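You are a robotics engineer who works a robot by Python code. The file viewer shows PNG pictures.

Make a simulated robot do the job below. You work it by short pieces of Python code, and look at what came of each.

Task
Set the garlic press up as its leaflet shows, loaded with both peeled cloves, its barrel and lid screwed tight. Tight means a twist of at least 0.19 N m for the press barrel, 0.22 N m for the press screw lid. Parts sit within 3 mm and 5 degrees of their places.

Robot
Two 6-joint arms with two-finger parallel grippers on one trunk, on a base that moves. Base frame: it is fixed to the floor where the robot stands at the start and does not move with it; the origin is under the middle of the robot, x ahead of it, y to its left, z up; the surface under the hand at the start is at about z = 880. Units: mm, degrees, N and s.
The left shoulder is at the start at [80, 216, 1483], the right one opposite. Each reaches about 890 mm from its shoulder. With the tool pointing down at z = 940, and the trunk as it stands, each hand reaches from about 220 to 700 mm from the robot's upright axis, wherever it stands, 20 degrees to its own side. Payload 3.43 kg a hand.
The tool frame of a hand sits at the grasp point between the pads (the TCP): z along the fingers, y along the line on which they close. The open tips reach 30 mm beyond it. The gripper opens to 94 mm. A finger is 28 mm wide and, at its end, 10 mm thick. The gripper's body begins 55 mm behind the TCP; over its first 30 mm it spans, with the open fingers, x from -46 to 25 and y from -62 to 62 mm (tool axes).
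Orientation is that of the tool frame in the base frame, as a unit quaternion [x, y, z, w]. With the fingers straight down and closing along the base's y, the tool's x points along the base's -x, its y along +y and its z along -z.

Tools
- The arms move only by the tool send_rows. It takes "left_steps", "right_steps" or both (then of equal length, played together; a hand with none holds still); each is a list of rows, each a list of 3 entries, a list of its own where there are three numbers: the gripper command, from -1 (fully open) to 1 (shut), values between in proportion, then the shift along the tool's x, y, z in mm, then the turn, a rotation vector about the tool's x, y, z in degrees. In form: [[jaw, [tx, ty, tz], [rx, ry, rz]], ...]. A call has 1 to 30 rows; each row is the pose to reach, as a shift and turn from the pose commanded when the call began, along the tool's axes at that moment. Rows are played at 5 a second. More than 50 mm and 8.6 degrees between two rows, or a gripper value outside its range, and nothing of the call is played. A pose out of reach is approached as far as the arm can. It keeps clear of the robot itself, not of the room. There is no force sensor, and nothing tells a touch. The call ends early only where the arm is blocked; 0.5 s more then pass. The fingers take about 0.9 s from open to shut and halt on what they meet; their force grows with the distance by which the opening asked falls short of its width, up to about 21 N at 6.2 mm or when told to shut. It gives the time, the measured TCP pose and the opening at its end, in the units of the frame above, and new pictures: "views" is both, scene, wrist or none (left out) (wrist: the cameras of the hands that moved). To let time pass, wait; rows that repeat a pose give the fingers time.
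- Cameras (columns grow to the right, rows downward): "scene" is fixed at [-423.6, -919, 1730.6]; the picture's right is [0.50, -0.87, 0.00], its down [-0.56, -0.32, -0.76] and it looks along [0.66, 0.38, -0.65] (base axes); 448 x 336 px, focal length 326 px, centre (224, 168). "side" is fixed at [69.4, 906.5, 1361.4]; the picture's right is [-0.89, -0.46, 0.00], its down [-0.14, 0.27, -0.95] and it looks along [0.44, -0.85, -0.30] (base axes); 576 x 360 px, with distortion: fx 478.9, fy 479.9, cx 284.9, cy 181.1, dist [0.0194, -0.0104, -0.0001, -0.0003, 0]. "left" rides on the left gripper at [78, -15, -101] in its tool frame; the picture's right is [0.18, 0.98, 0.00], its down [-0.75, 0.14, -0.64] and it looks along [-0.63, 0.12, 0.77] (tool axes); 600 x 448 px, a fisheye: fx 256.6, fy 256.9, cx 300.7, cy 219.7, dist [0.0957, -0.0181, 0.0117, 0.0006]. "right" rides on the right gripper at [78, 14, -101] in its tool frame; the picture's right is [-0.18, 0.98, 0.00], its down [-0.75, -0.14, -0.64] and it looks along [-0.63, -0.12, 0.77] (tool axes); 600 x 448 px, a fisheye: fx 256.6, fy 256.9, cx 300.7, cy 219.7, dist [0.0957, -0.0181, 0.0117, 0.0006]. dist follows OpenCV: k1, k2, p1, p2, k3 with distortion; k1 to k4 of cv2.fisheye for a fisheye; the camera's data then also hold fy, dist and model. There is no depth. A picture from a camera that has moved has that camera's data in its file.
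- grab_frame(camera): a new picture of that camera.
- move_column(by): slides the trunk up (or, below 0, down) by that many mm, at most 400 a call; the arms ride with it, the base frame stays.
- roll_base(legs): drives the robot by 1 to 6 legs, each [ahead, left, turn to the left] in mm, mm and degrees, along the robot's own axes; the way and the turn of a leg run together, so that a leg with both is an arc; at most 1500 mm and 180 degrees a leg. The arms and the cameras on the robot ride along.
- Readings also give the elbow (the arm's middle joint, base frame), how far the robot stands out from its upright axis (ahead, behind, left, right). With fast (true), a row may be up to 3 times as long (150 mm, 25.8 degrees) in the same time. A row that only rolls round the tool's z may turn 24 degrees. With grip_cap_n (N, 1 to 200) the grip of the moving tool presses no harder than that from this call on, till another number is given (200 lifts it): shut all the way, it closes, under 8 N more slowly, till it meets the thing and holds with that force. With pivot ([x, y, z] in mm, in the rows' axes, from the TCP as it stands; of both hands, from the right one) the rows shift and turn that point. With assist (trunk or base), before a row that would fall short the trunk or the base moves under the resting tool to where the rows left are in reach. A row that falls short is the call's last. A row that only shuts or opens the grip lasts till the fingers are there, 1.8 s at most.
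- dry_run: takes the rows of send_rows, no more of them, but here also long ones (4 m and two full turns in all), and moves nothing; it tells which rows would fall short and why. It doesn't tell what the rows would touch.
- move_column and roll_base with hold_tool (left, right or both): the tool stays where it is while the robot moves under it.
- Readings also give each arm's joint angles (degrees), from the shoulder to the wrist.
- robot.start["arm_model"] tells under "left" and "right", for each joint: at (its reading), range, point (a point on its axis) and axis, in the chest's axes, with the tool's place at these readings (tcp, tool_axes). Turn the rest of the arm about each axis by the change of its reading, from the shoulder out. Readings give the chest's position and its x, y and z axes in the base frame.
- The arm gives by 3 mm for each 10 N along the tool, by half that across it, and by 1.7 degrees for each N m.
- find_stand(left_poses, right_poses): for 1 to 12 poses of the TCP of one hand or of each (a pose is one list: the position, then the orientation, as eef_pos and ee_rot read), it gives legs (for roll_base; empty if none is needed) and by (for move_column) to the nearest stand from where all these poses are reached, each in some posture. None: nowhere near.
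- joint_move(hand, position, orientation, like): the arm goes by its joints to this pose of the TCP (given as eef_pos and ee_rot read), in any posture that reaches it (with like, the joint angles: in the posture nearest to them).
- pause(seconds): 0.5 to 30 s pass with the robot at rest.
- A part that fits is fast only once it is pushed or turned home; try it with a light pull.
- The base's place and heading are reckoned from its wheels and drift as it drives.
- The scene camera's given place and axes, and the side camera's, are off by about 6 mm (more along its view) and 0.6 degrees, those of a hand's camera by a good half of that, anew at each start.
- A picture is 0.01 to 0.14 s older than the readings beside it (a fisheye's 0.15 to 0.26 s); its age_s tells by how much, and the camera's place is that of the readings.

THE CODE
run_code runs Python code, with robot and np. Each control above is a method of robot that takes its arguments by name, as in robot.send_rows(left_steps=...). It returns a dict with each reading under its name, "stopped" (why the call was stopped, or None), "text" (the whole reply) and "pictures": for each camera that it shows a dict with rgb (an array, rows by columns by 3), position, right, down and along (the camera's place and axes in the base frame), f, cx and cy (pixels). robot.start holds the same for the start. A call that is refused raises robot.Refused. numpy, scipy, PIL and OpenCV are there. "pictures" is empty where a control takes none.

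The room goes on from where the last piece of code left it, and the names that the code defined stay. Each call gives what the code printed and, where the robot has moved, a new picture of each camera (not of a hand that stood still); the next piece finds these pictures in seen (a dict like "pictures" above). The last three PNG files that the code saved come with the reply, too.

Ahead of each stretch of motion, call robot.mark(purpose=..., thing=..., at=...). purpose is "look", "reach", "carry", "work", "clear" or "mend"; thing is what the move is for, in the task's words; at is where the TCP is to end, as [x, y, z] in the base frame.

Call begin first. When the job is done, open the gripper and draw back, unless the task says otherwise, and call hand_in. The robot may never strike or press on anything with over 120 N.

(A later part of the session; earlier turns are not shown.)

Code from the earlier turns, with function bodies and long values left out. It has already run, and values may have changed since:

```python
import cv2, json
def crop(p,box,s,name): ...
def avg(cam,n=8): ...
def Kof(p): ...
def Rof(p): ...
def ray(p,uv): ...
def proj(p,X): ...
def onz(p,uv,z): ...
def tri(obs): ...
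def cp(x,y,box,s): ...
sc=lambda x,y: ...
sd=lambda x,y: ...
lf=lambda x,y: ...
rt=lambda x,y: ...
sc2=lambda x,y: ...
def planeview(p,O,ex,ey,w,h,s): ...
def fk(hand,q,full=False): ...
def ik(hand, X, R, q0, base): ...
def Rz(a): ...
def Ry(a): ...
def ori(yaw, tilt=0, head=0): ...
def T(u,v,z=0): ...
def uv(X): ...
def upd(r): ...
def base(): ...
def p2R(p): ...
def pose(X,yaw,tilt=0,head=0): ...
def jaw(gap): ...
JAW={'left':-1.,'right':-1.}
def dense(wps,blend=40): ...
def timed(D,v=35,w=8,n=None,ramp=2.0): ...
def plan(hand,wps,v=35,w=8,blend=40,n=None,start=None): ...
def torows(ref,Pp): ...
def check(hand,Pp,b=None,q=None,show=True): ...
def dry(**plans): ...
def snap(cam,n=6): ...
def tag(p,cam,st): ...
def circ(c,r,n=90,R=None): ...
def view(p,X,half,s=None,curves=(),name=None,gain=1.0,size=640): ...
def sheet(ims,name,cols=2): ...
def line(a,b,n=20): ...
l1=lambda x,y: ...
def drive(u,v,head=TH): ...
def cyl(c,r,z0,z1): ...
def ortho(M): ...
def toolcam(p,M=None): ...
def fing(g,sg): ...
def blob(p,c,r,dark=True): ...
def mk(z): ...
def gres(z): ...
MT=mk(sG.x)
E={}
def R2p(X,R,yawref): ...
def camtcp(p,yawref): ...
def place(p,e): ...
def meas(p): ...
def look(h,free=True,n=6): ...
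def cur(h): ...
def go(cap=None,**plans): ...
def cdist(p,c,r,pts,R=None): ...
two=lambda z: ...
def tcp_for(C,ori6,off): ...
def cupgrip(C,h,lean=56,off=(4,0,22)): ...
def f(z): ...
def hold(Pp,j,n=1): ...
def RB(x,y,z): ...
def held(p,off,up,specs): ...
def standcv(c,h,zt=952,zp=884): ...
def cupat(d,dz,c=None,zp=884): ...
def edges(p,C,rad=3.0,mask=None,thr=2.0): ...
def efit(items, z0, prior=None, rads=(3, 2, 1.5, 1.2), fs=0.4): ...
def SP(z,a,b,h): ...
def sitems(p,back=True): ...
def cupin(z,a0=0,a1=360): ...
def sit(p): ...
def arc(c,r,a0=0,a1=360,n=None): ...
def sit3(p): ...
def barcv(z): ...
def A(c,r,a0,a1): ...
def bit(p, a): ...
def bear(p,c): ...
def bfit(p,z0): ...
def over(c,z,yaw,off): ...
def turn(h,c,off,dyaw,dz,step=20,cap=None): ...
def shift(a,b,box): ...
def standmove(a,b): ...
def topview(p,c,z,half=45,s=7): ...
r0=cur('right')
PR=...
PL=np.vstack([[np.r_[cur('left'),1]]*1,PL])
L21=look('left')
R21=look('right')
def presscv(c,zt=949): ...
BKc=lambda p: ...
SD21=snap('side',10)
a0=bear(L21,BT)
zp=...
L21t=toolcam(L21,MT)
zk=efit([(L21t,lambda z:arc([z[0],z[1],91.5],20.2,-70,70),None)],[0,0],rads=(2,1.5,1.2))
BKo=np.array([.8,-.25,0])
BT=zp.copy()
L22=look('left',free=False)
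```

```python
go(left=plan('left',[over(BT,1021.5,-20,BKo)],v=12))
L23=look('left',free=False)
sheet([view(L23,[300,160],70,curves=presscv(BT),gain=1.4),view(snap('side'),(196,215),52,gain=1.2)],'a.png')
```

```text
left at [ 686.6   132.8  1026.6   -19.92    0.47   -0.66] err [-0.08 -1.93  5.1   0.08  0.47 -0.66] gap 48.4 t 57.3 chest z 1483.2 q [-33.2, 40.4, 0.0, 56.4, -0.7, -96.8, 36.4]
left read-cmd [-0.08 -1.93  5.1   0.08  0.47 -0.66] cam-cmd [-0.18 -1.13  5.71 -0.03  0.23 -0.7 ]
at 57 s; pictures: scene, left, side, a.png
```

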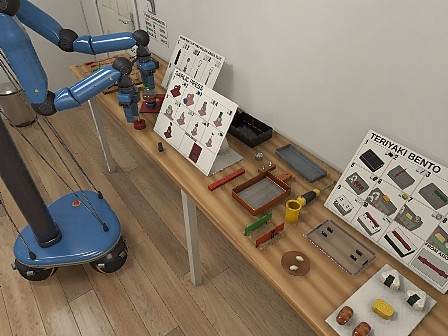

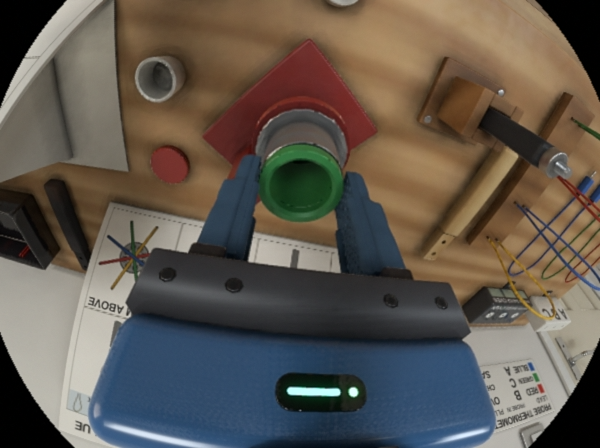

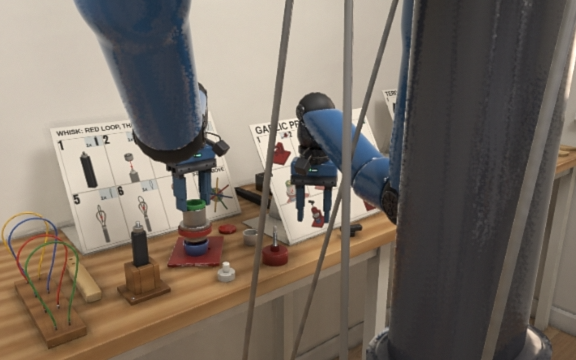

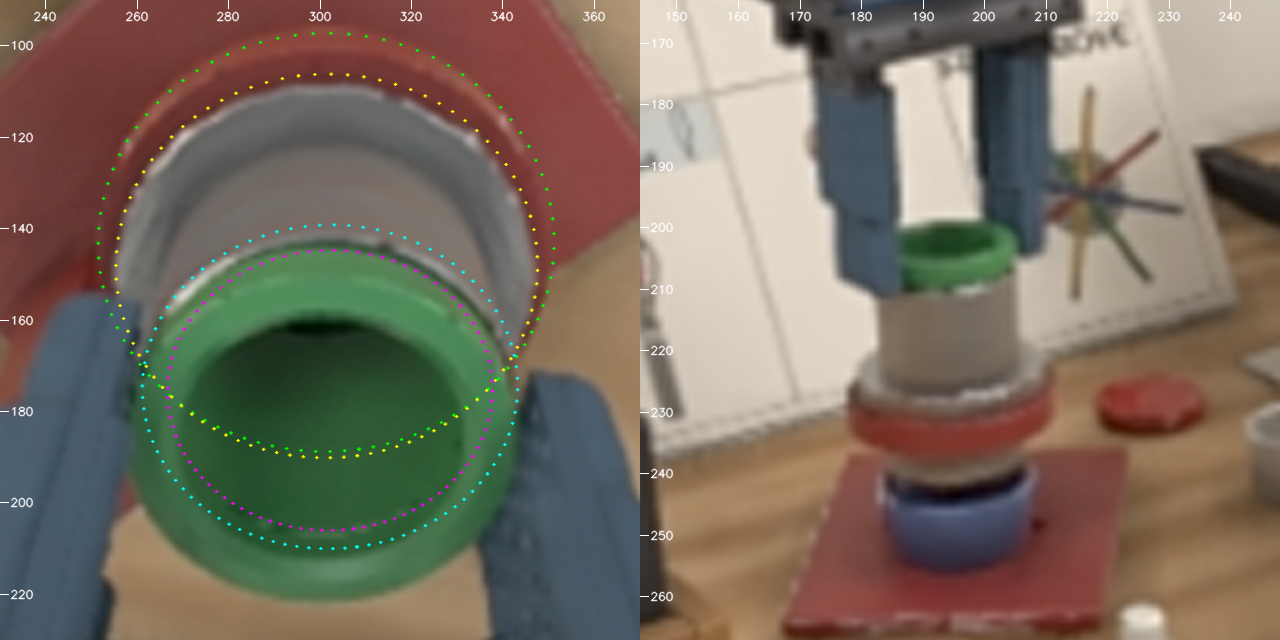

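```python
robot.mark(purpose='clear',thing='green sieve basket',at=RB(380,30,1003).tolist())
e=cur('left'); a=e.copy(); a[2]=1026; 
go(left=np.array([np.r_[a,jaw(58)],np.r_[a+[0,0,1,0,0,0],jaw(62)],np.r_[a+[0,0,1,0,0,0],jaw(62)]]))
l0=cur('left')
PL=plan('left',[l0+[0,0,24,0,0,0],pose([600,195,1040],-45,3,-50),np.r_[pose(RB(380,30,1003),-80),jaw(40)]],v=32,blend=[14,50]); check('left',PL)
go(left=PL)
L24=look('left'); SD24=snap('side',10)
sheet([view(L24,[*BT,960],70,curves=presscv(BT,952),gain=1.4),view(SD24,(196,225),45,gain=1.2)],'a.png')
```

```text
left at [ 687.2   133.2  1026.5   -20.04    0.07   -0.25] err [ 0.52 -1.53 -0.5  -0.04  0.07 -0.25] gap 62.5 t 58.2 chest z 1481.2 q [-33.0, 40.1, 0.0, 57.1, -0.2, -97.1, 36.3]
left 11 rows; ik err 0.0 least margin (np.float64(2.3), 9, array([ -32.12,    2.37,    0.  ,  110.43,   -0.01, -112.65,  -22.67])) end [ -31.71    1.35    0.    111.25    0.01 -112.61  -24.89]
left at [ 566.5   328.   1002.2   -79.86    0.16    0.01] err [ 0.1  -0.12 -0.8   0.14  0.16  0.01] gap 44.7 t 61.2 chest z 1481.2 q [-31.8, 1.3, 0.0, 111.0, 0.0, -112.3, -24.9]
left read-cmd [ 0.1  -0.12 -0.8   0.14  0.16  0.01] cam-cmd [-0.61  0.24 -0.84 -0.01  0.03  0.01]
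at 61 s; pictures: scene, left, side, a.png
```

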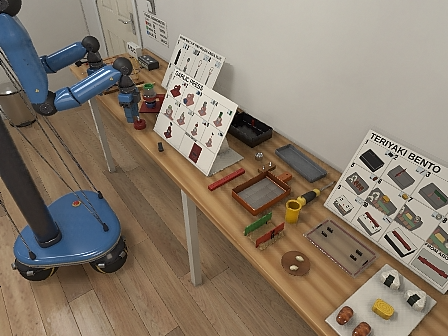

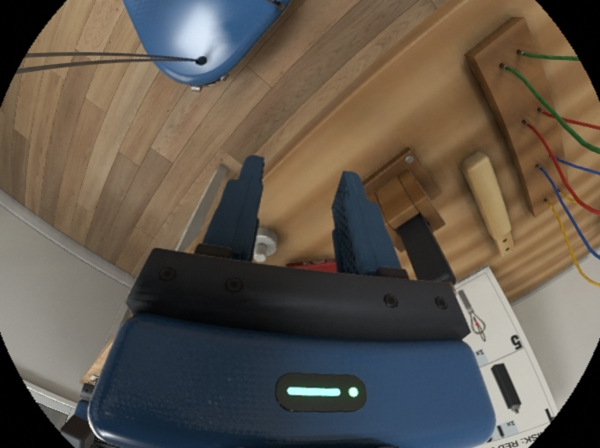

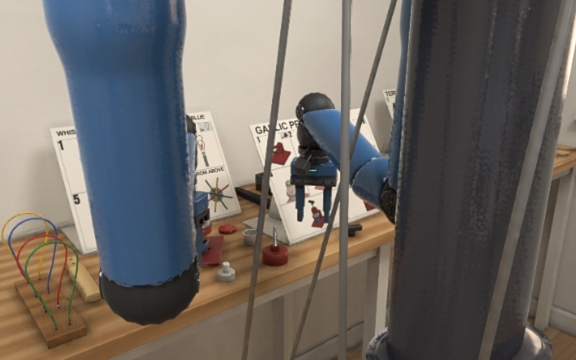

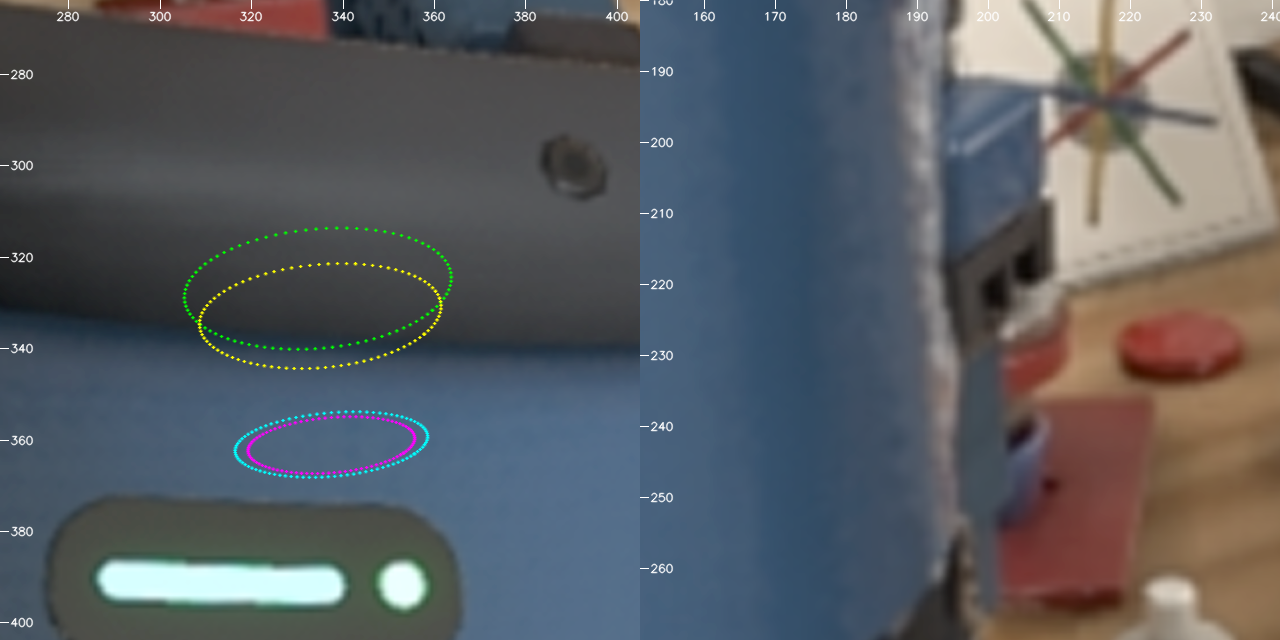

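```python
SCa=snap('scene',10)
robot.mark(purpose='reach',thing='peeled cloves',at=T(400,-835,1003).tolist())
drive(10,-545); E.clear()
L25=look('left');R25=look('right')
sheet([topview(p,[167,-831],888) for p in (L25,R25)],'a.png')
```

```text
[   -2.2  -1041.63     0.  ] -0.09999999999999787
time_s: 67.5
left_eef_pos: [148.4, -620.9, 1002.7]
left_ee_rot: [0.642, 0.767, 0.002, 0.0]
left_finger_gap: 39.7
left_joint angles: [-31.7, 1.3, 0.0, 111.1, 0.0, -112.4, -24.9]
left_elbow: [-28.0, -369.1, 1122.7]
right_eef_pos: [30.6, -919.5, 1002.7]
right_ee_rot: [0.588, 0.809, 0.0, 0.0]
right_finger_gap: 45.1
right_joint angles: [13.5, -3.8, 0.0, 116.7, -0.1, -112.9, 35.1]
right_elbow: [-215.1, -733.0, 1120.0]
trunk travel left (down, up): [-814.0, 26.0]
robot x, y, heading: [-213.8, -497.3, -23.4]
stands out: [444.0, 395.0, 355.0, 356.0]
chest position: [-212.3, -499.1, 1482.1]
chest axes: [[0.9177, -0.3972, -0.0002], [0.3972, 0.9177, 0.0015], [-0.0005, -0.0015, 1.0]]
at 68 s; pictures: scene, right, left, side, a.png
```

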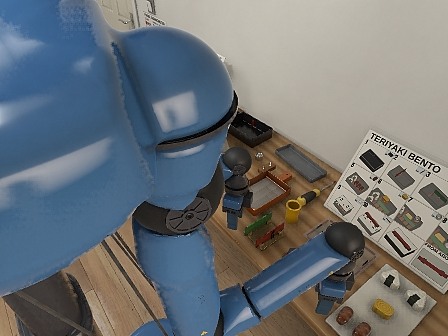

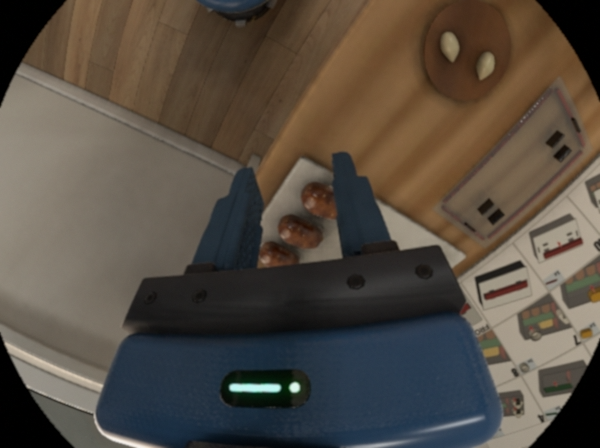

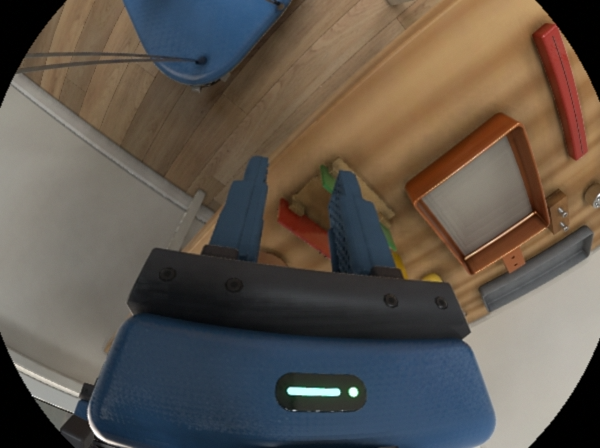

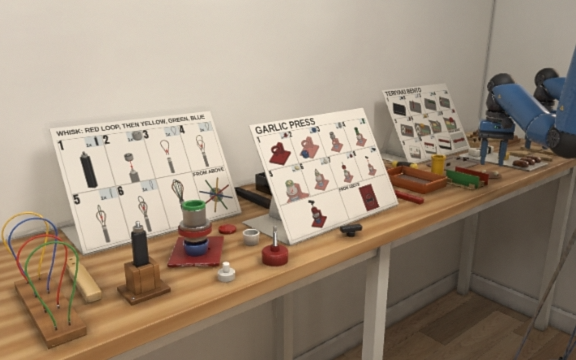

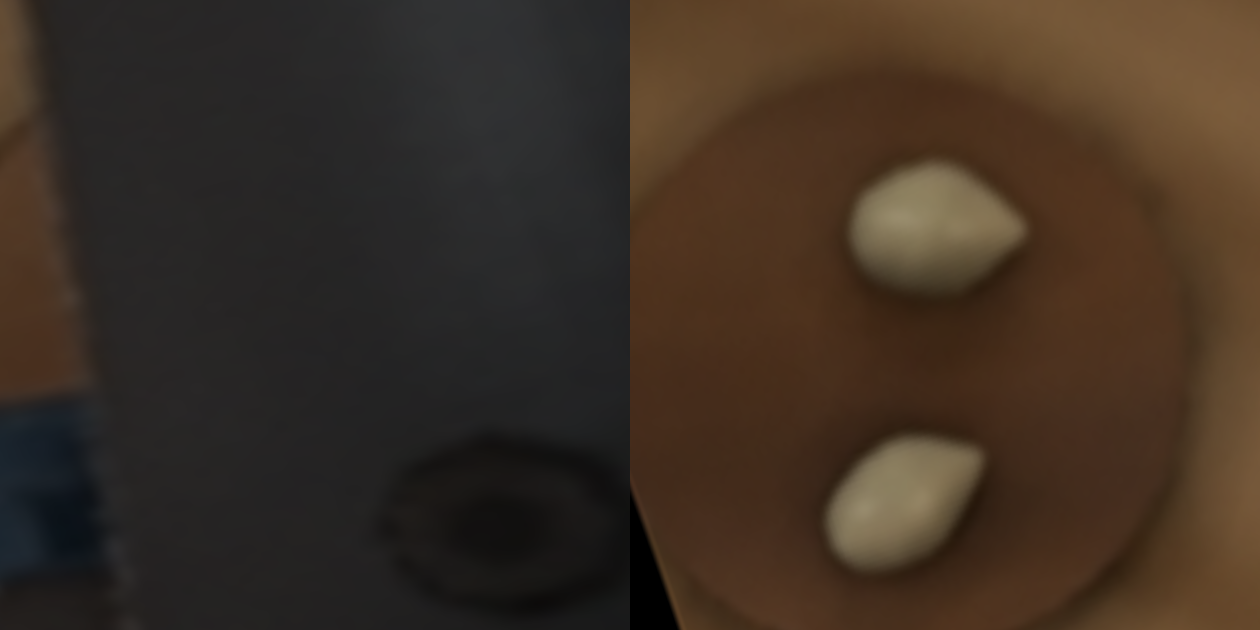

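```python
C1=np.array([140.1,-824.9]); C2=np.array([179.1,-829.6])
PR=plan('right',[pose([125,-838,985],-66),np.r_[pose([*C1,948],-65),jaw(30)]],v=28,blend=30); check('right',PR)
robot.mark(purpose='reach',thing='first peeled clove',at=[*C1,913])
go(right=PR)
R26=look('right')
def clovepx(p,X,half=22):
    c=proj(p,X); x0,y0=(c-half).astype(int); im=p['rgb'][y0:y0+2*half,x0:x0+2*half].astype(float)
    g=cv2.resize(im[...,1],None,fx=4,fy=4,interpolation=cv2.INTER_CUBIC)
    m=(g>np.percentile(g,40)+.33*(g.max()-np.percentile(g,40))).astype(np.uint8); n,lab,st,ce=cv2.connectedComponentsWithStats(m)
    k=1+np.argmin(np.linalg.norm(ce[1:]-4*half,axis=1)+1000*(st[1:,4]<200)); ys,xs=np.nonzero(lab==k)
    return np.c_[(xs+.5)/4-.5+x0,(ys+.5)/4-.5+y0]
for C in (C1,C2):
    a=clovepx(R25,[*C,888]);b=clovepx(R26,[*C,888]); X,r=tri([(R25,a.mean(0)),(R26,b.mean(0))]); print(X,r)
    W=onz(R26,b,X[2])[:,:2]; ev,V=np.linalg.eigh(np.cov(W.T)); print(4*np.sqrt(ev),np.degrees(np.arctan2(V[1,1],V[0,1])))
sheet([view(R26,[*C1,888],80,gain=1.3),topview(R26,[160,-827],888)],'a.png')
```

```text
right 8 rows; ik err 0.0 least margin (np.float64(2.3), 0, array([  12.14,   -3.84,    0.  ,  116.47,   -0.01, -112.66,   36.2 ])) end [  -8.62    3.48    0.     98.57   -0.   -102.07   50.23]
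right at [ 141.   -824.1   947.8   -64.93   -0.16   -0.04] err [ 0.9   0.8  -0.2   0.07 -0.16 -0.04] gap 29.8 t 69.5 chest z 1482.6 q [-8.4, 3.7, 0.0, 98.4, -0.2, -101.9, 49.9]
right read-cmd [ 0.9   0.8  -0.2   0.07 -0.16 -0.04] cam-cmd [ 1.07  2.51 -0.65  0.06 -0.19  0.02]
[ 140.98 -823.84  886.21] [0.69 0.69]
[12.26 24.17] 120.0533312911189
[ 183.51 -828.07  881.95] [1.31 1.31]
[13.61 19.23] 120.40275854836173
at 70 s; pictures: scene, right, side, a.png
```

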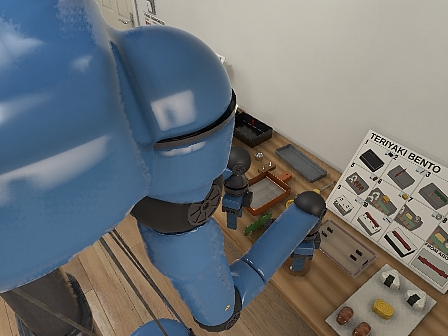

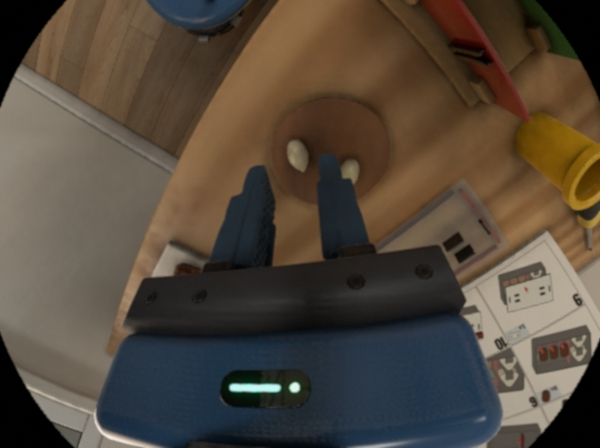

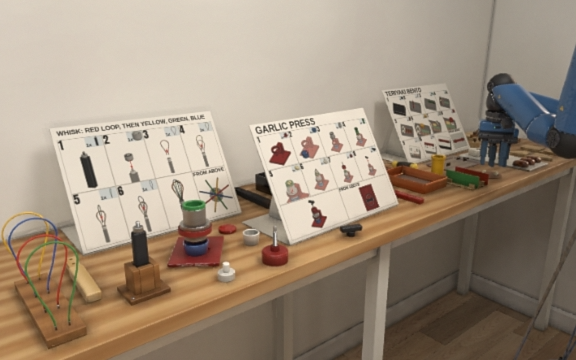

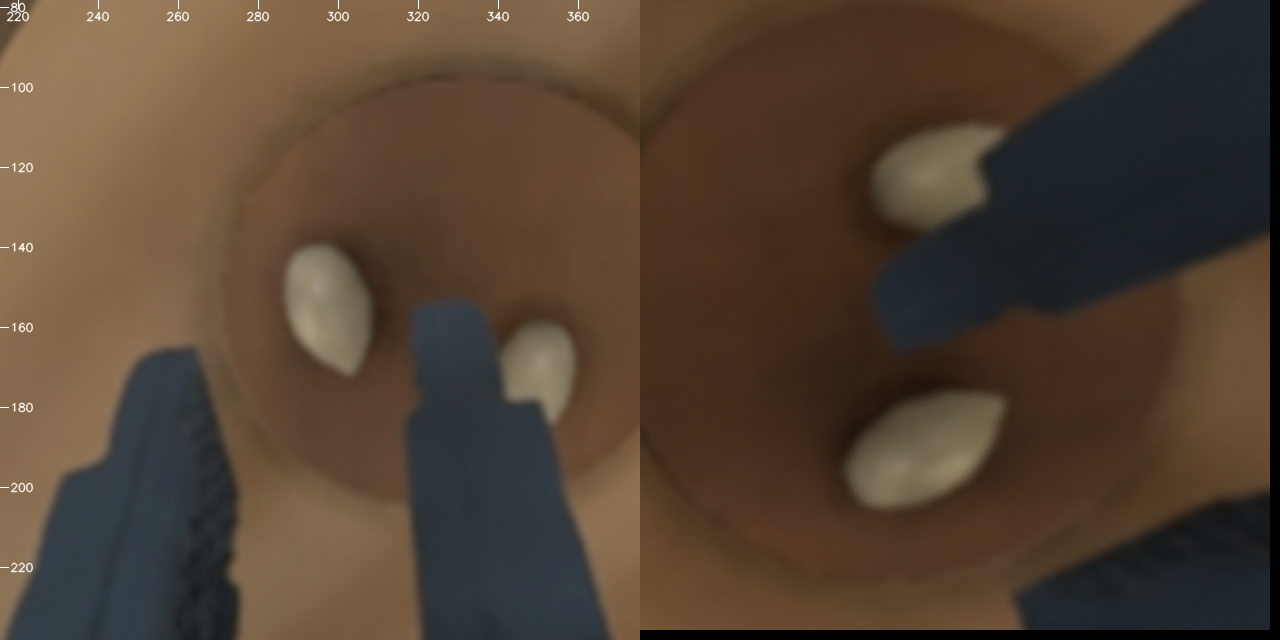

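```python
a=clovepx(R26,[*C1,888]); C1=onz(R26,a.mean(0),888)[:2]; print(C1)
PR=plan('right',[np.r_[pose([*C1,914.3],-61),jaw(26)]],v=12)
go(right=hold(PR,1,1),cap=7)
R27=look('right',free=False)
view(R27,[297,185],60,gain=1.3,name='a.png');
```

```text
[ 140.27 -822.46]
right at [ 140.2  -823.    918.1   -60.93   -0.12   -0.2 ] err [-0.07 -0.54  3.8   0.07 -0.12 -0.2 ] gap 12.8 t 72.8 chest z 1481.4 q [-8.5, 3.2, 0.0, 93.2, 0.0, -96.3, 46.0]
right read-cmd [-0.07 -0.54  3.8   0.07 -0.12 -0.2 ] cam-cmd [ 0.73 -0.14  2.15  0.01 -0.12 -0.21]
at 73 s; pictures: scene, right, side, a.png
```

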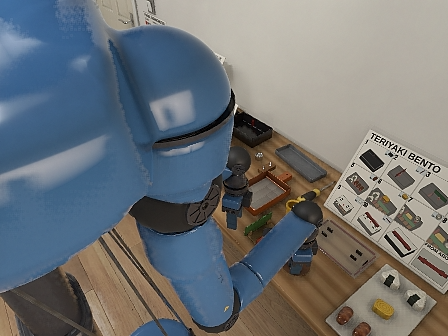

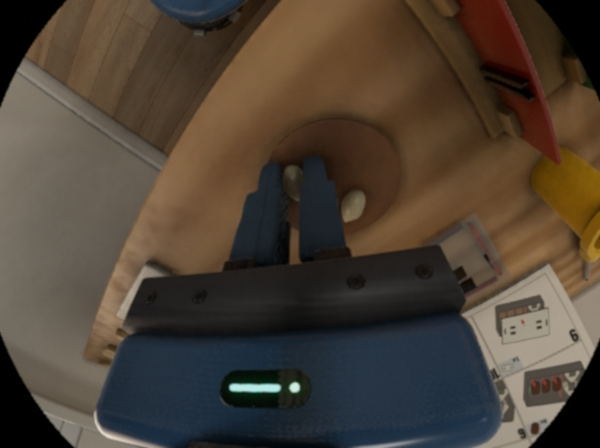

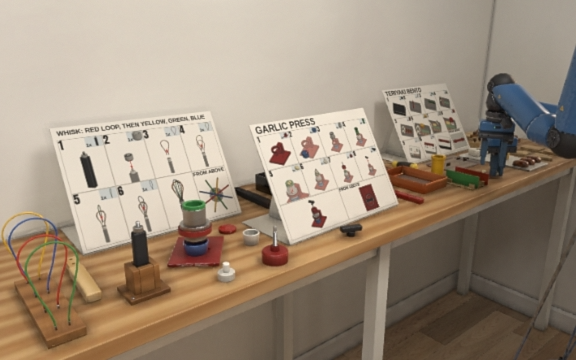

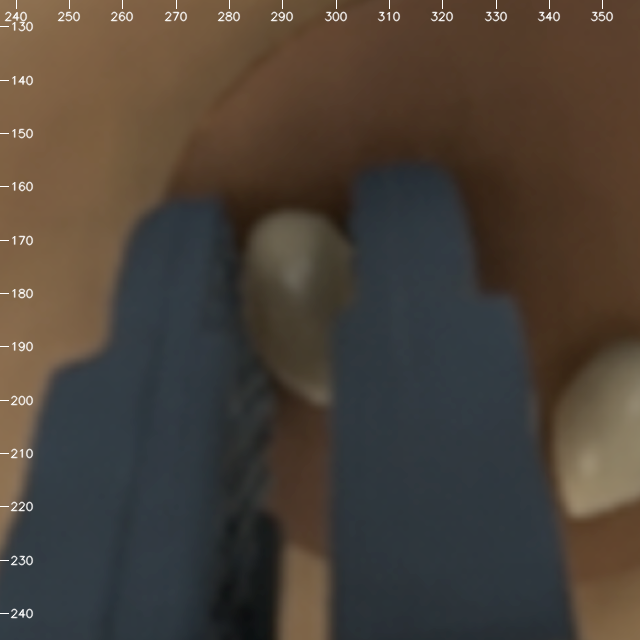

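```python
b=clovepx(R27,[*C2,890]); a=clovepx(R25,[*C2,888]); X,r=tri([(R25,a.mean(0)),(R27,b.mean(0))]); print(X,r)
C2=X[:2].copy()
r0=cur('right')
PR=plan('right',[r0+[0,0,50,0,0,0],pose(RB(385,-330,1003),-50)],v=30,blend=30); check('right',PR)
PL=plan('left',[pose([172,-775,990],-86),np.r_[pose([*C2,950],-88),jaw(30)]],v=28,blend=40); check('left',PL)
PL=np.vstack([[np.r_[cur('left'),JAW['left']]]*2,PL]); n=len(PL); PRp=np.vstack([PR]+[PR[-1:]]*(n-len(PR)))
print(np.linalg.norm(PL[:,:2]-PRp[:,:2],axis=1).round(0))
cR=np.array([p[:3]+p2R(p[:6])@[78,14,-101] for p in PRp]); print(np.linalg.norm(PL[:,:2]-cR[:,:2],axis=1).round(0))
```

```text
[ 181.23 -829.15  887.92] [0.58 0.58]
right 10 rows; ik err 0.0 least margin (np.float64(2.0), 9, array([  20.54,   -2.82,    0.  ,  115.84,   -0.01, -113.04,    6.07])) end [  20.54   -2.82    0.    115.84   -0.01 -113.04    6.07]
left 10 rows; ik err 0.0 least margin (np.float64(2.7), 0, array([ -32.37,    2.68,    0.  ,  109.51,   -0.16, -112.27,  -24.51])) end [-41.35  34.83   0.    52.74   0.01 -87.58 -23.25]
[202. 202. 207. 209. 208. 210. 215. 223. 228. 222. 213. 211.]
[131. 131. 139. 149. 158. 171. 187. 206. 219. 221. 219. 218.]
at 73 s; pictures: none, as the robot has not moved
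```

```python
robot.mark(purpose='reach',thing='second peeled clove',at=[*C2,916])
go(left=PL,right=PR)
L28=look('left');R28=look('right')
b=clovepx(L28,[*C2,888]); X=onz(L28,b.mean(0),888); print(X, tri([(L28,b.mean(0)),(R25,a.mean(0))]))
W=onz(L28,b,888)[:,:2]; ev,V=np.linalg.eigh(np.cov(W.T)); print(4*np.sqrt(ev),np.degrees(np.arctan2(V[1,1],V[0,1])))
SD28=snap('side',8);SC28=snap('scene',8)
sheet([view(R28,[297,185],50,gain=1.3),view(L28,[*C2,888],70,gain=1.3),view(SC28,R28['e'][:3]-[0,0,20],25,gain=1.3),view(R25,[160,-827,885],55,gain=1.5)],'a.png')
```

```text
left at [ 182.5  -827.5   951.5   -88.06   -0.16   -0.16] err [ 1.27  1.65  1.5  -0.06 -0.16 -0.16] gap 29.8 t 75.8 chest z 1483.3 q [-41.3, 34.1, 0.0, 54.0, 0.0, -87.9, -23.4]
right at [   9.4  -950.7  1002.9   -50.05    0.05    0.1 ] err [ 0.6   0.05 -0.1  -0.05  0.05  0.1 ] gap 12.6 t 75.8 chest z 1483.3 q [20.6, -2.9, 0.0, 115.9, 0.1, -113.2, 6.0]
left read-cmd [ 1.27  1.65  1.5  -0.06 -0.16 -0.16] cam-cmd [ 0.54  2.26  1.24 -0.12 -0.18 -0.01]
right read-cmd [ 0.6   0.05 -0.1  -0.05  0.05  0.1 ] cam-cmd [ 0.36  0.05  0.09 -0.06  0.14  0.21]
[ 178.67 -828.07  888.  ] (array([ 179.14, -828.47,  888.79]), array([0.87, 0.87]))
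[13.1  24.06] 95.18933221926093
at 76 s; pictures: scene, right, left, side, a.png
```

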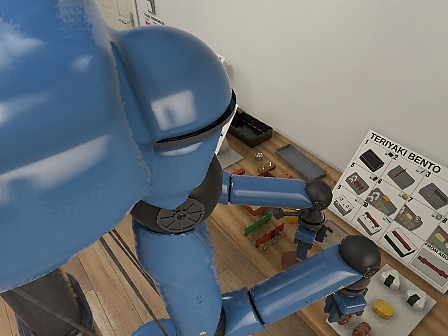

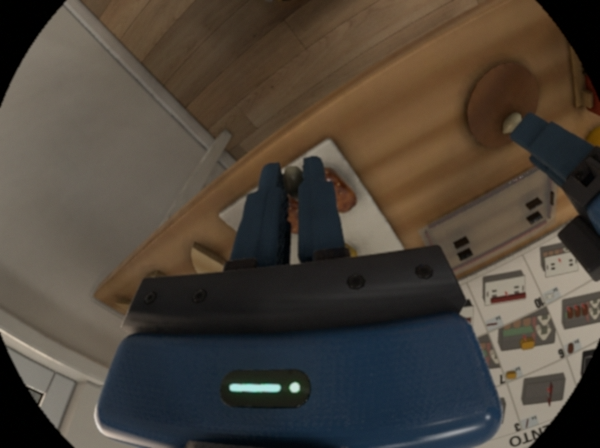

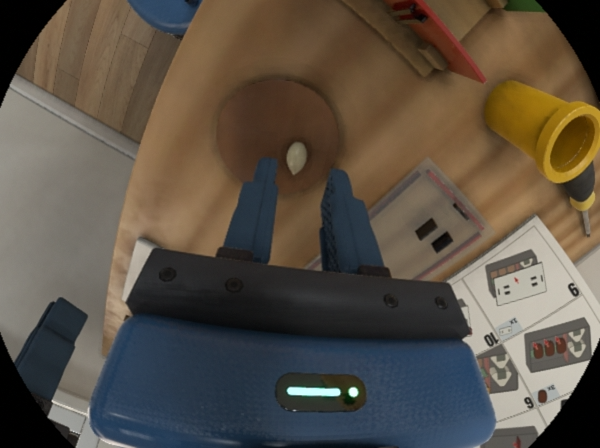

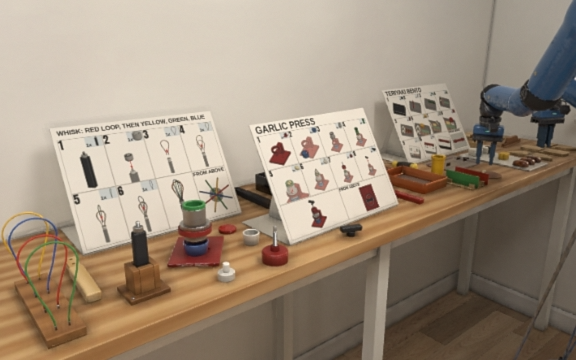

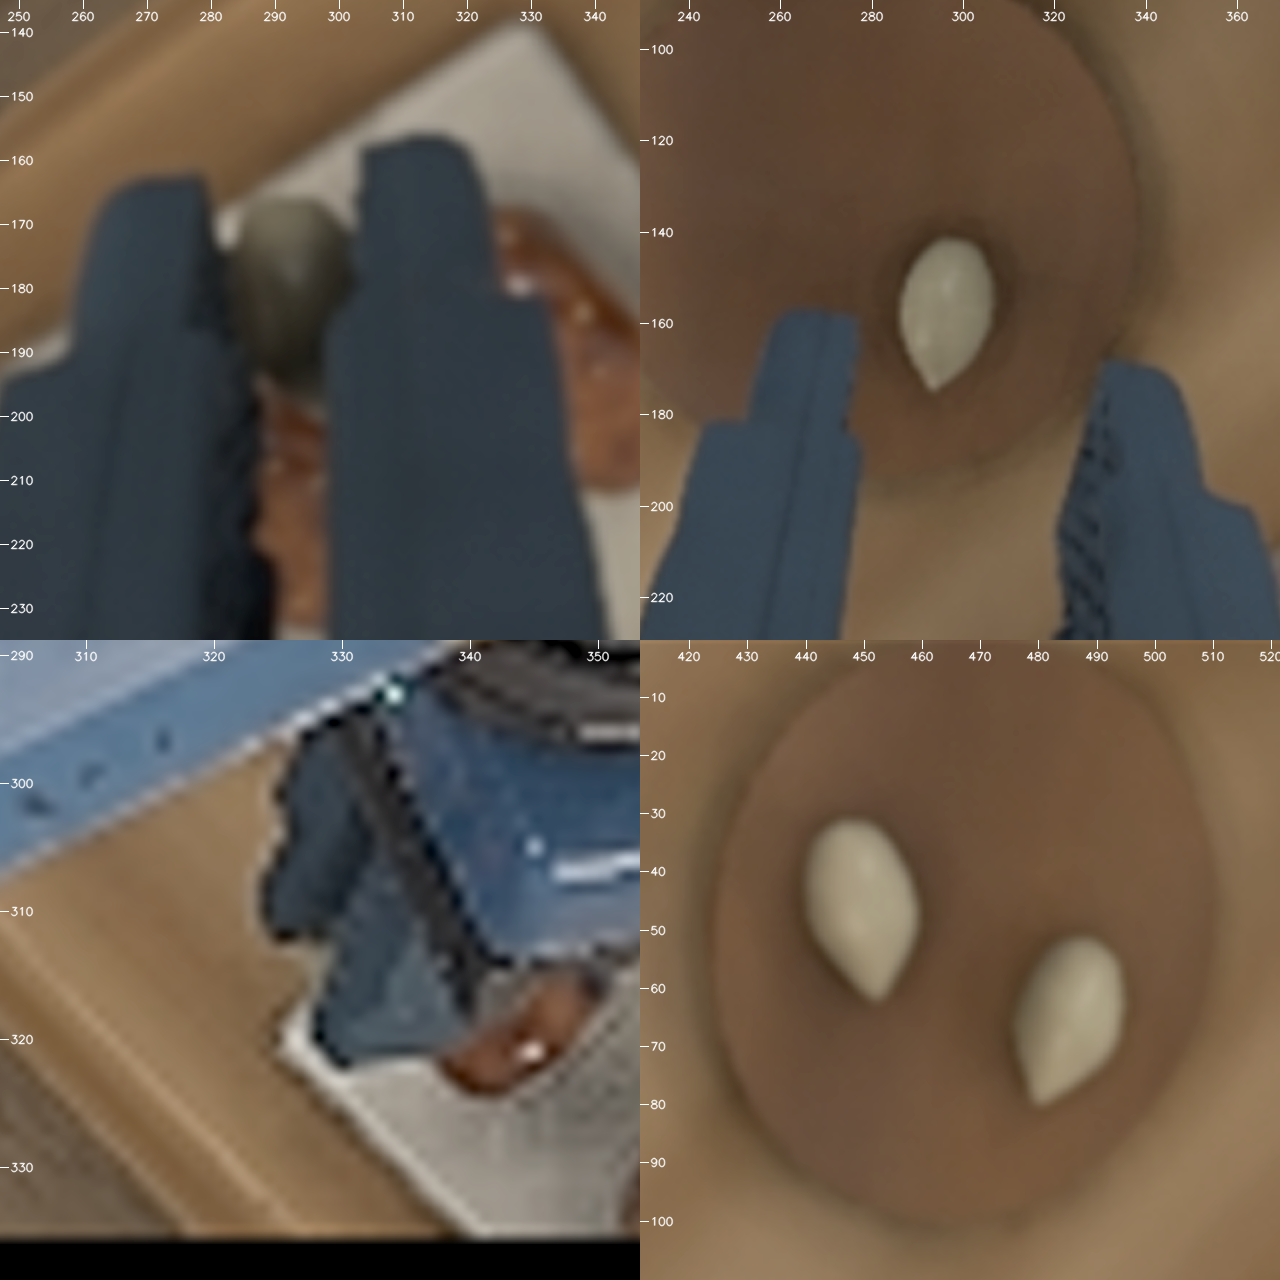

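```python
C2=np.array([179.,-828.3])
PL=plan('left',[np.r_[pose([*C2,916.3],-85),jaw(26)]],v=12)
go(left=hold(PL,1,1),cap=7)
L29=look('left',free=False)
view(L29,[300,185],50,gain=1.3,name='a.png');
```

```text
left at [ 178.2  -829.2   916.4   -84.89    0.08    0.08] err [-0.8  -0.9   0.1   0.11  0.08  0.08] gap 12.7 t 78.9 chest z 1483.3 q [-41.7, 36.1, 0.0, 44.3, 0.0, -80.4, -19.8]
left read-cmd [-0.8  -0.9   0.1   0.11  0.08  0.08] cam-cmd [-0.21  1.12  0.95  0.14  0.    0.14]
at 79 s; pictures: scene, left, side, a.png
```

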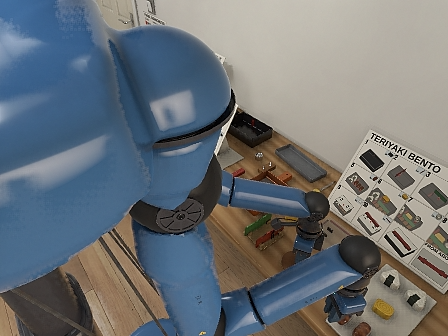

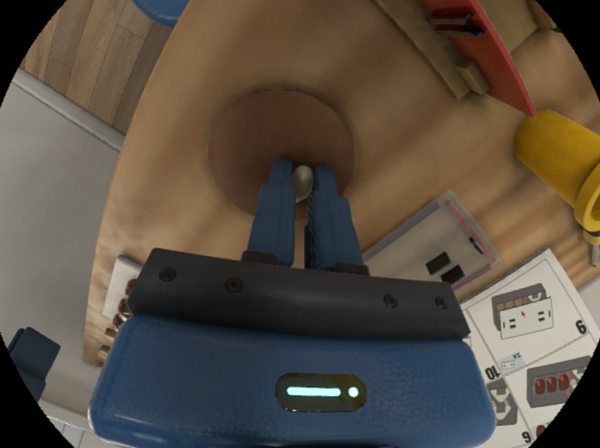

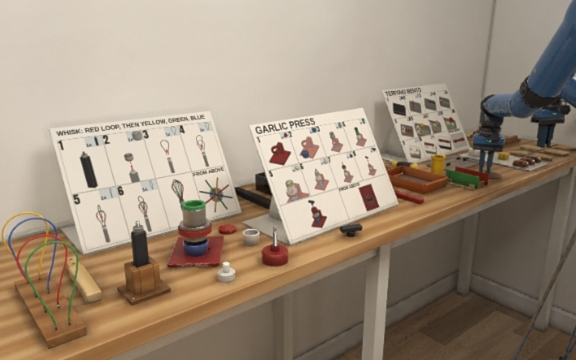

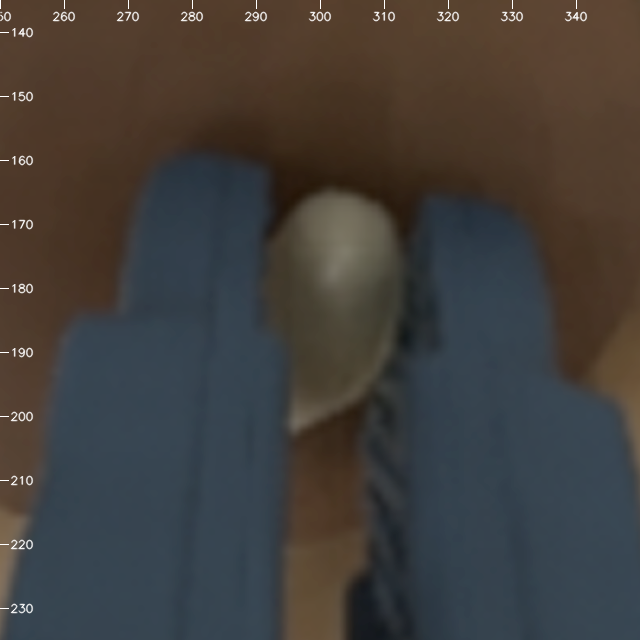

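```python
l0=cur('left')
PL=plan('left',[l0+[0,0,70,0,0,0],pose(RB(410,40,1003),-35)],v=32,blend=40); check('left',PL)
robot.mark(purpose='carry',thing='peeled cloves',at=RB(410,40,1003).tolist())
go(left=PL)
L30=look('left');R30=look('right')
sheet([view(L30,[300,185],50,gain=1.3),view(R30,[297,185],50,gain=1.3)],'a.png')
```

```text
left 11 rows; ik err 0.0 least margin (np.float64(3.3), 10, array([ -27.99,    4.48,    0.  ,  107.17,    0.01, -111.66,   16.4 ])) end [ -27.99    4.48    0.    107.17    0.01 -111.66   16.4 ]
left at [ 179.1  -621.   1003.2   -35.02   -0.14   -0.07] err [ 0.23  0.7   0.2  -0.02 -0.14 -0.07] gap 12.6 t 81.5 chest z 1483.3 q [-28.0, 4.2, 0.0, 107.7, 0.0, -111.7, 16.5]
left read-cmd [ 0.23  0.7   0.2  -0.02 -0.14 -0.07] cam-cmd [-0.16  1.98  1.01 -0.01 -0.13 -0.03]
right read-cmd [ 0.24  1.43  0.4  -0.04  0.02  0.05] cam-cmd [ 0.26  0.78 -0.09 -0.1   0.11  0.14]
at 82 s; pictures: scene, left, side, a.png
```

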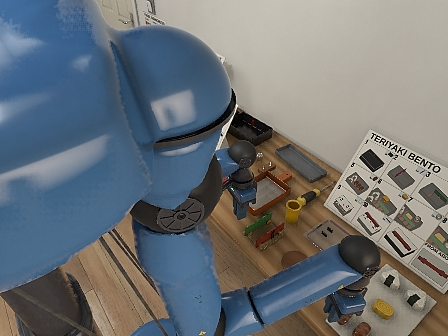

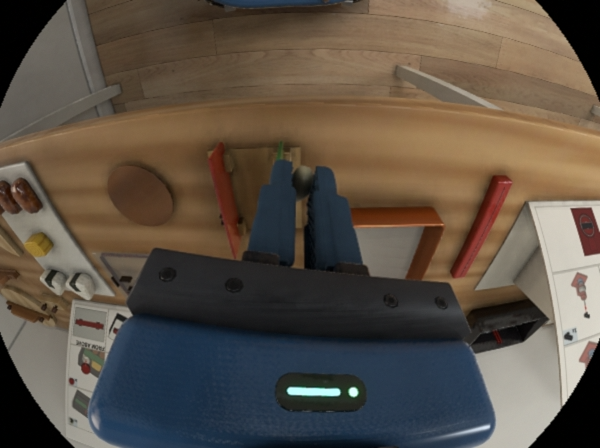

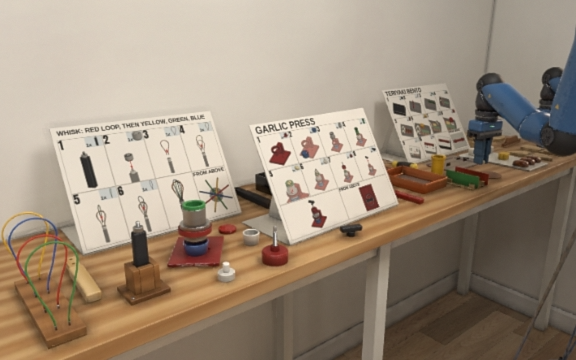

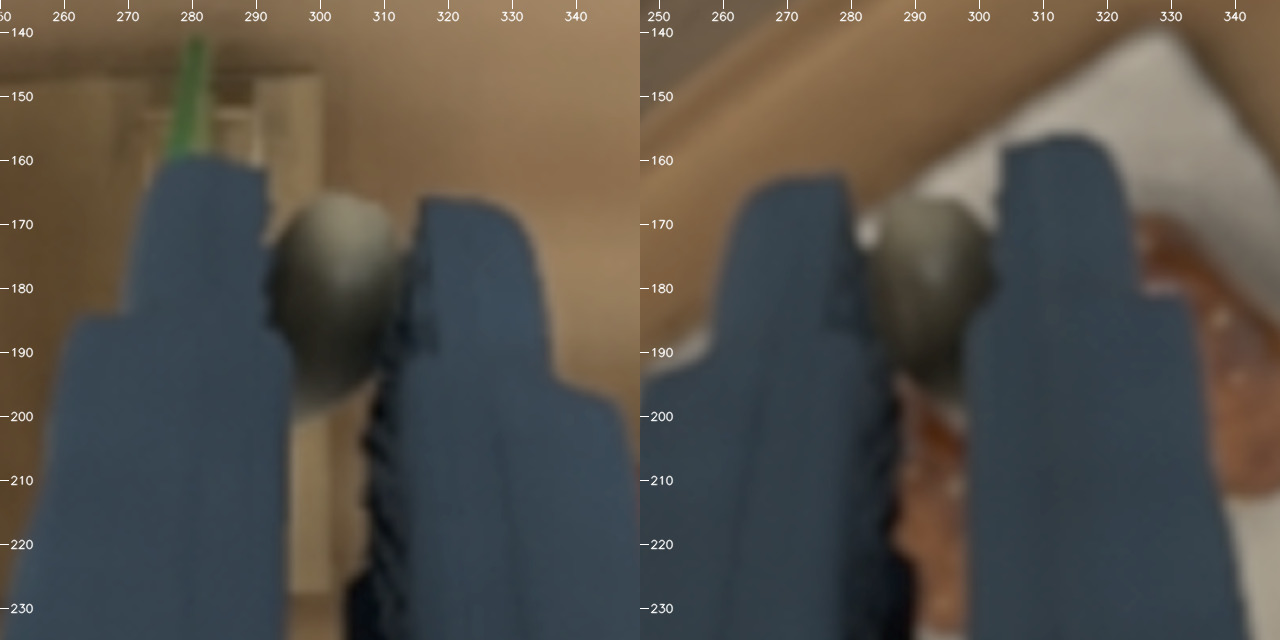

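```python
drive(-20,400); E.clear()
L31=look('left');R31=look('right')
sheet([view(L31,[300,185],50,gain=1.3),view(R31,[297,185],50,gain=1.3),view(L31,[620,170,890],110,curves=standcv(BT,-60,950,887)+[circ([576,186,910],5.5)],gain=1.3),view(R31,[470,-30,900],170,curves=[circ([526,70,958],4),circ([420,-130,905],10)],gain=1.3)],'a.png')
```

```text
[-21.3  941.09   0.  ] 0.0
time_s: 87.2
left_eef_pos: [530.4, 242.6, 1002.4]
left_ee_rot: [0.303, 0.953, 0.0, 0.0]
left_finger_gap: 12.6
left_joint angles: [-28.1, 4.3, 0.0, 107.7, 0.0, -111.8, 16.4]
left_elbow: [339.9, 487.0, 1123.1]
right_eef_pos: [359.6, -84.1, 1003.5]
right_ee_rot: [0.424, 0.906, 0.002, -0.003]
right_finger_gap: 12.6
right_joint angles: [20.6, -3.0, 0.0, 115.9, 0.1, -113.1, 6.1]
right_elbow: [139.2, 127.1, 1117.2]
trunk travel left (down, up): [-814.0, 26.0]
robot x, y, heading: [140.9, 372.3, -23.4]
stands out: [460.0, 398.0, 312.0, 385.0]
chest position: [140.1, 369.8, 1482.1]
chest axes: [[0.9163, -0.4006, -0.0002], [0.4006, 0.9163, 0.0011], [-0.0002, -0.0011, 1.0]]
at 87 s; pictures: scene, right, left, side, a.png
```

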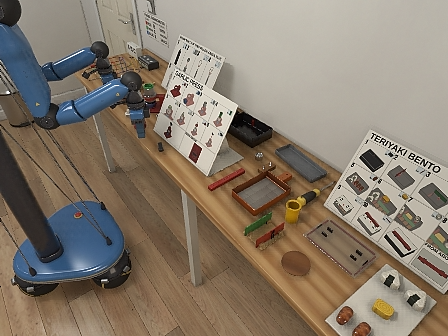

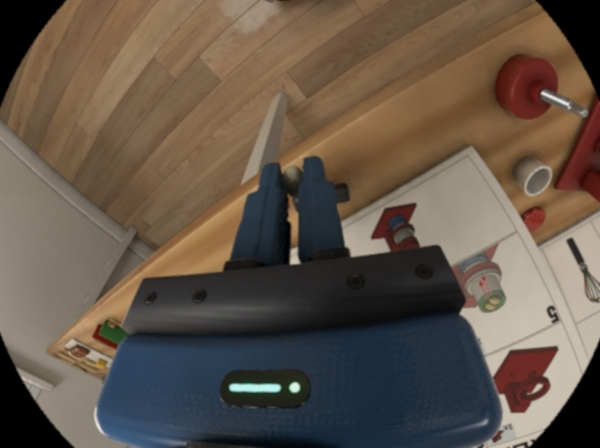

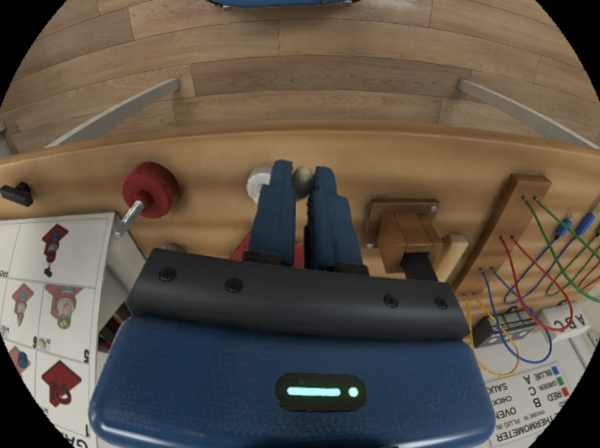

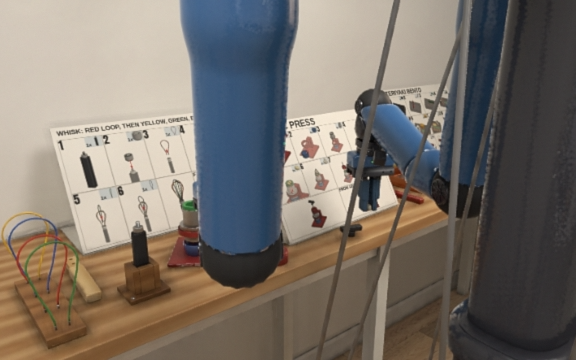

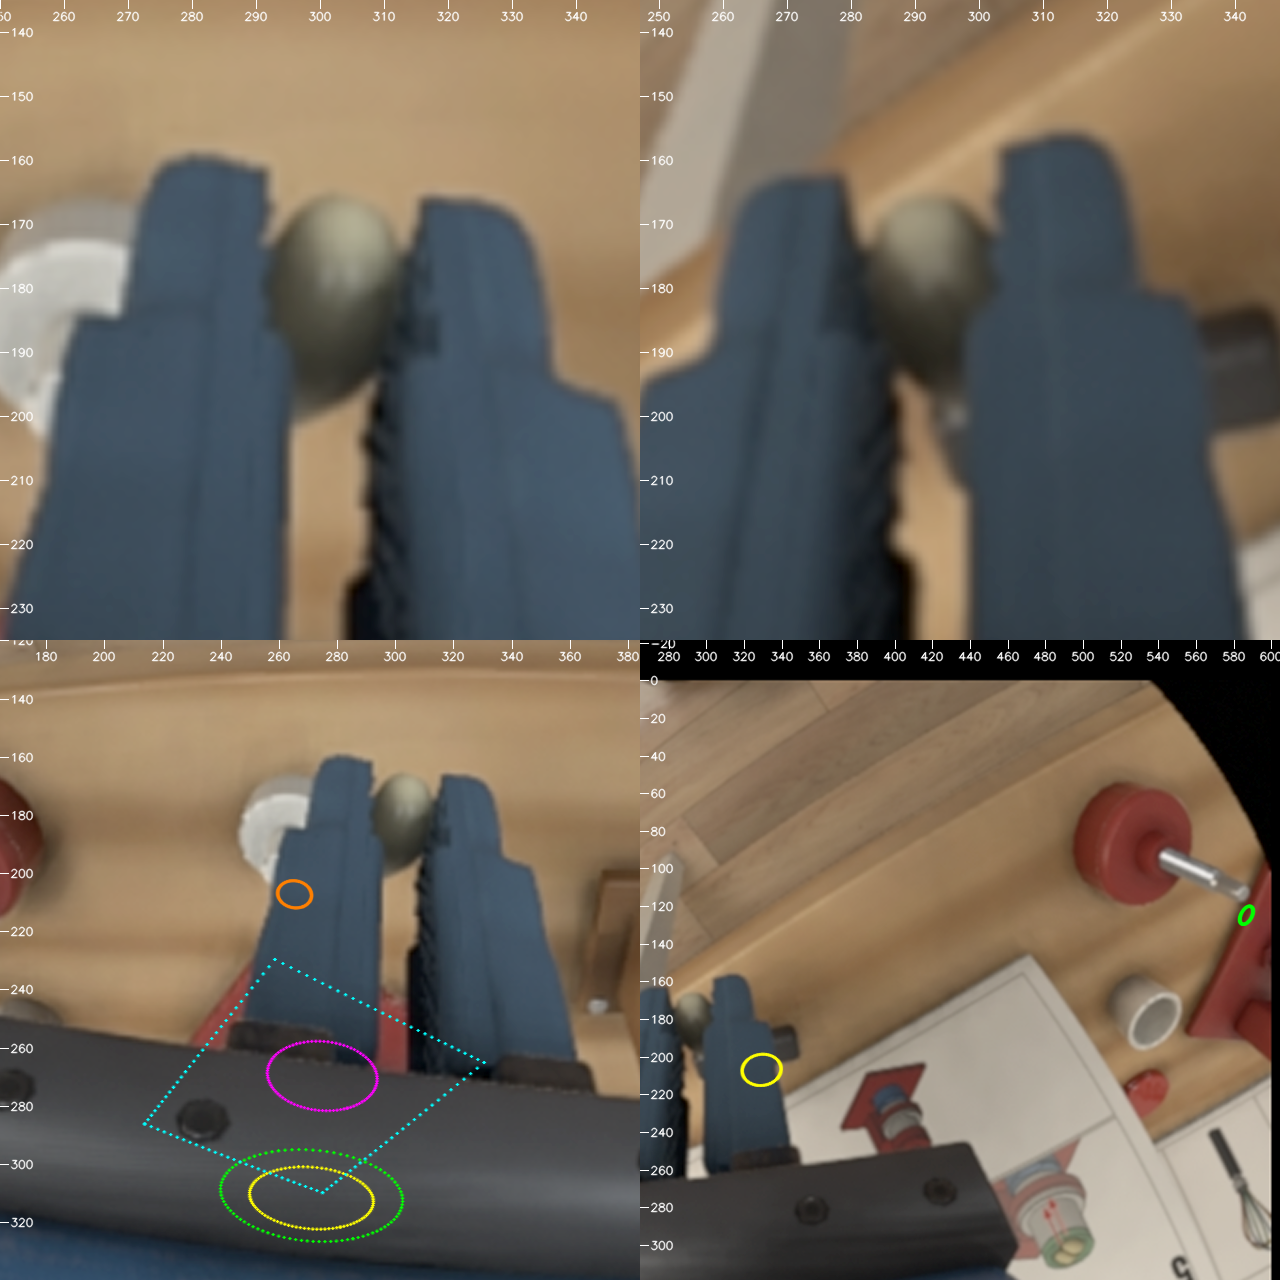

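```python
s1=onz(L31,blob(L31,(370,246),4,False),886.5); s0=onz(L23,blob(L23,(428,119),5,False),886.5); print(s1,s0,s1-s0)
s1b=onz(L31,blob(L31,(434,209),4,False),886.5); s0b=onz(L22,blob(L22,(475,81),4,False),886.5); print(s1b-s0b)
SPD=tri([(L31,(117.5,234)),(R31,(585,113))]); print('spindle',SPD)
DR=((s1-s0)+(s1b-s0b))[:2]/2; BT2=BT+DR; print(BT2)
PL=plan('left',[pose([600,195,1040],-30,3,-40),pose([*BT2,1062],-23.4)],v=28,blend=50); check('left',PL)
robot.mark(purpose='carry',thing='second peeled clove',at=[*BT2,1040])
go(left=PL)
L32=look('left')
def topcv(c,z=1004): return [circ([c[0],c[1],z],24.4),circ([c[0],c[1],z-2],17.3),circ([c[0],c[1],959],33)]
sheet([view(L32,[300,150],70,curves=topcv(BT2),gain=1.3),view(L32,[300,150],70,gain=1.3)],'a.png')
```

```text
[694.99 260.47 886.5 ] [699.44 259.92 886.5 ] [-4.44  0.55  0.  ]
[-3.63  2.45  0.  ]
spindle (array([515.2 ,  72.95, 958.23]), array([0.14, 0.14]))
[681.81 136.26]
left 9 rows; ik err 0.0 least margin (np.float64(2.9), 2, array([ -26.16,   11.74,    0.  ,  102.17,   -0.3 , -112.13,   17.57])) end [ -22.61   35.09    0.     72.34    0.01 -107.44   22.84]
left at [ 680.7   136.9  1061.6   -23.32    0.11   -0.02] err [-1.11  0.64 -0.4   0.08  0.11 -0.02] gap 12.6 t 89.4 chest z 1483.0 q [-22.7, 35.2, 0.0, 72.3, 0.0, -107.5, 23.0]
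left read-cmd [-1.11  0.64 -0.4   0.08  0.11 -0.02] cam-cmd [-0.57  0.98  0.86 -0.    0.01  0.03]
at 89 s; pictures: scene, left, side, a.png
```

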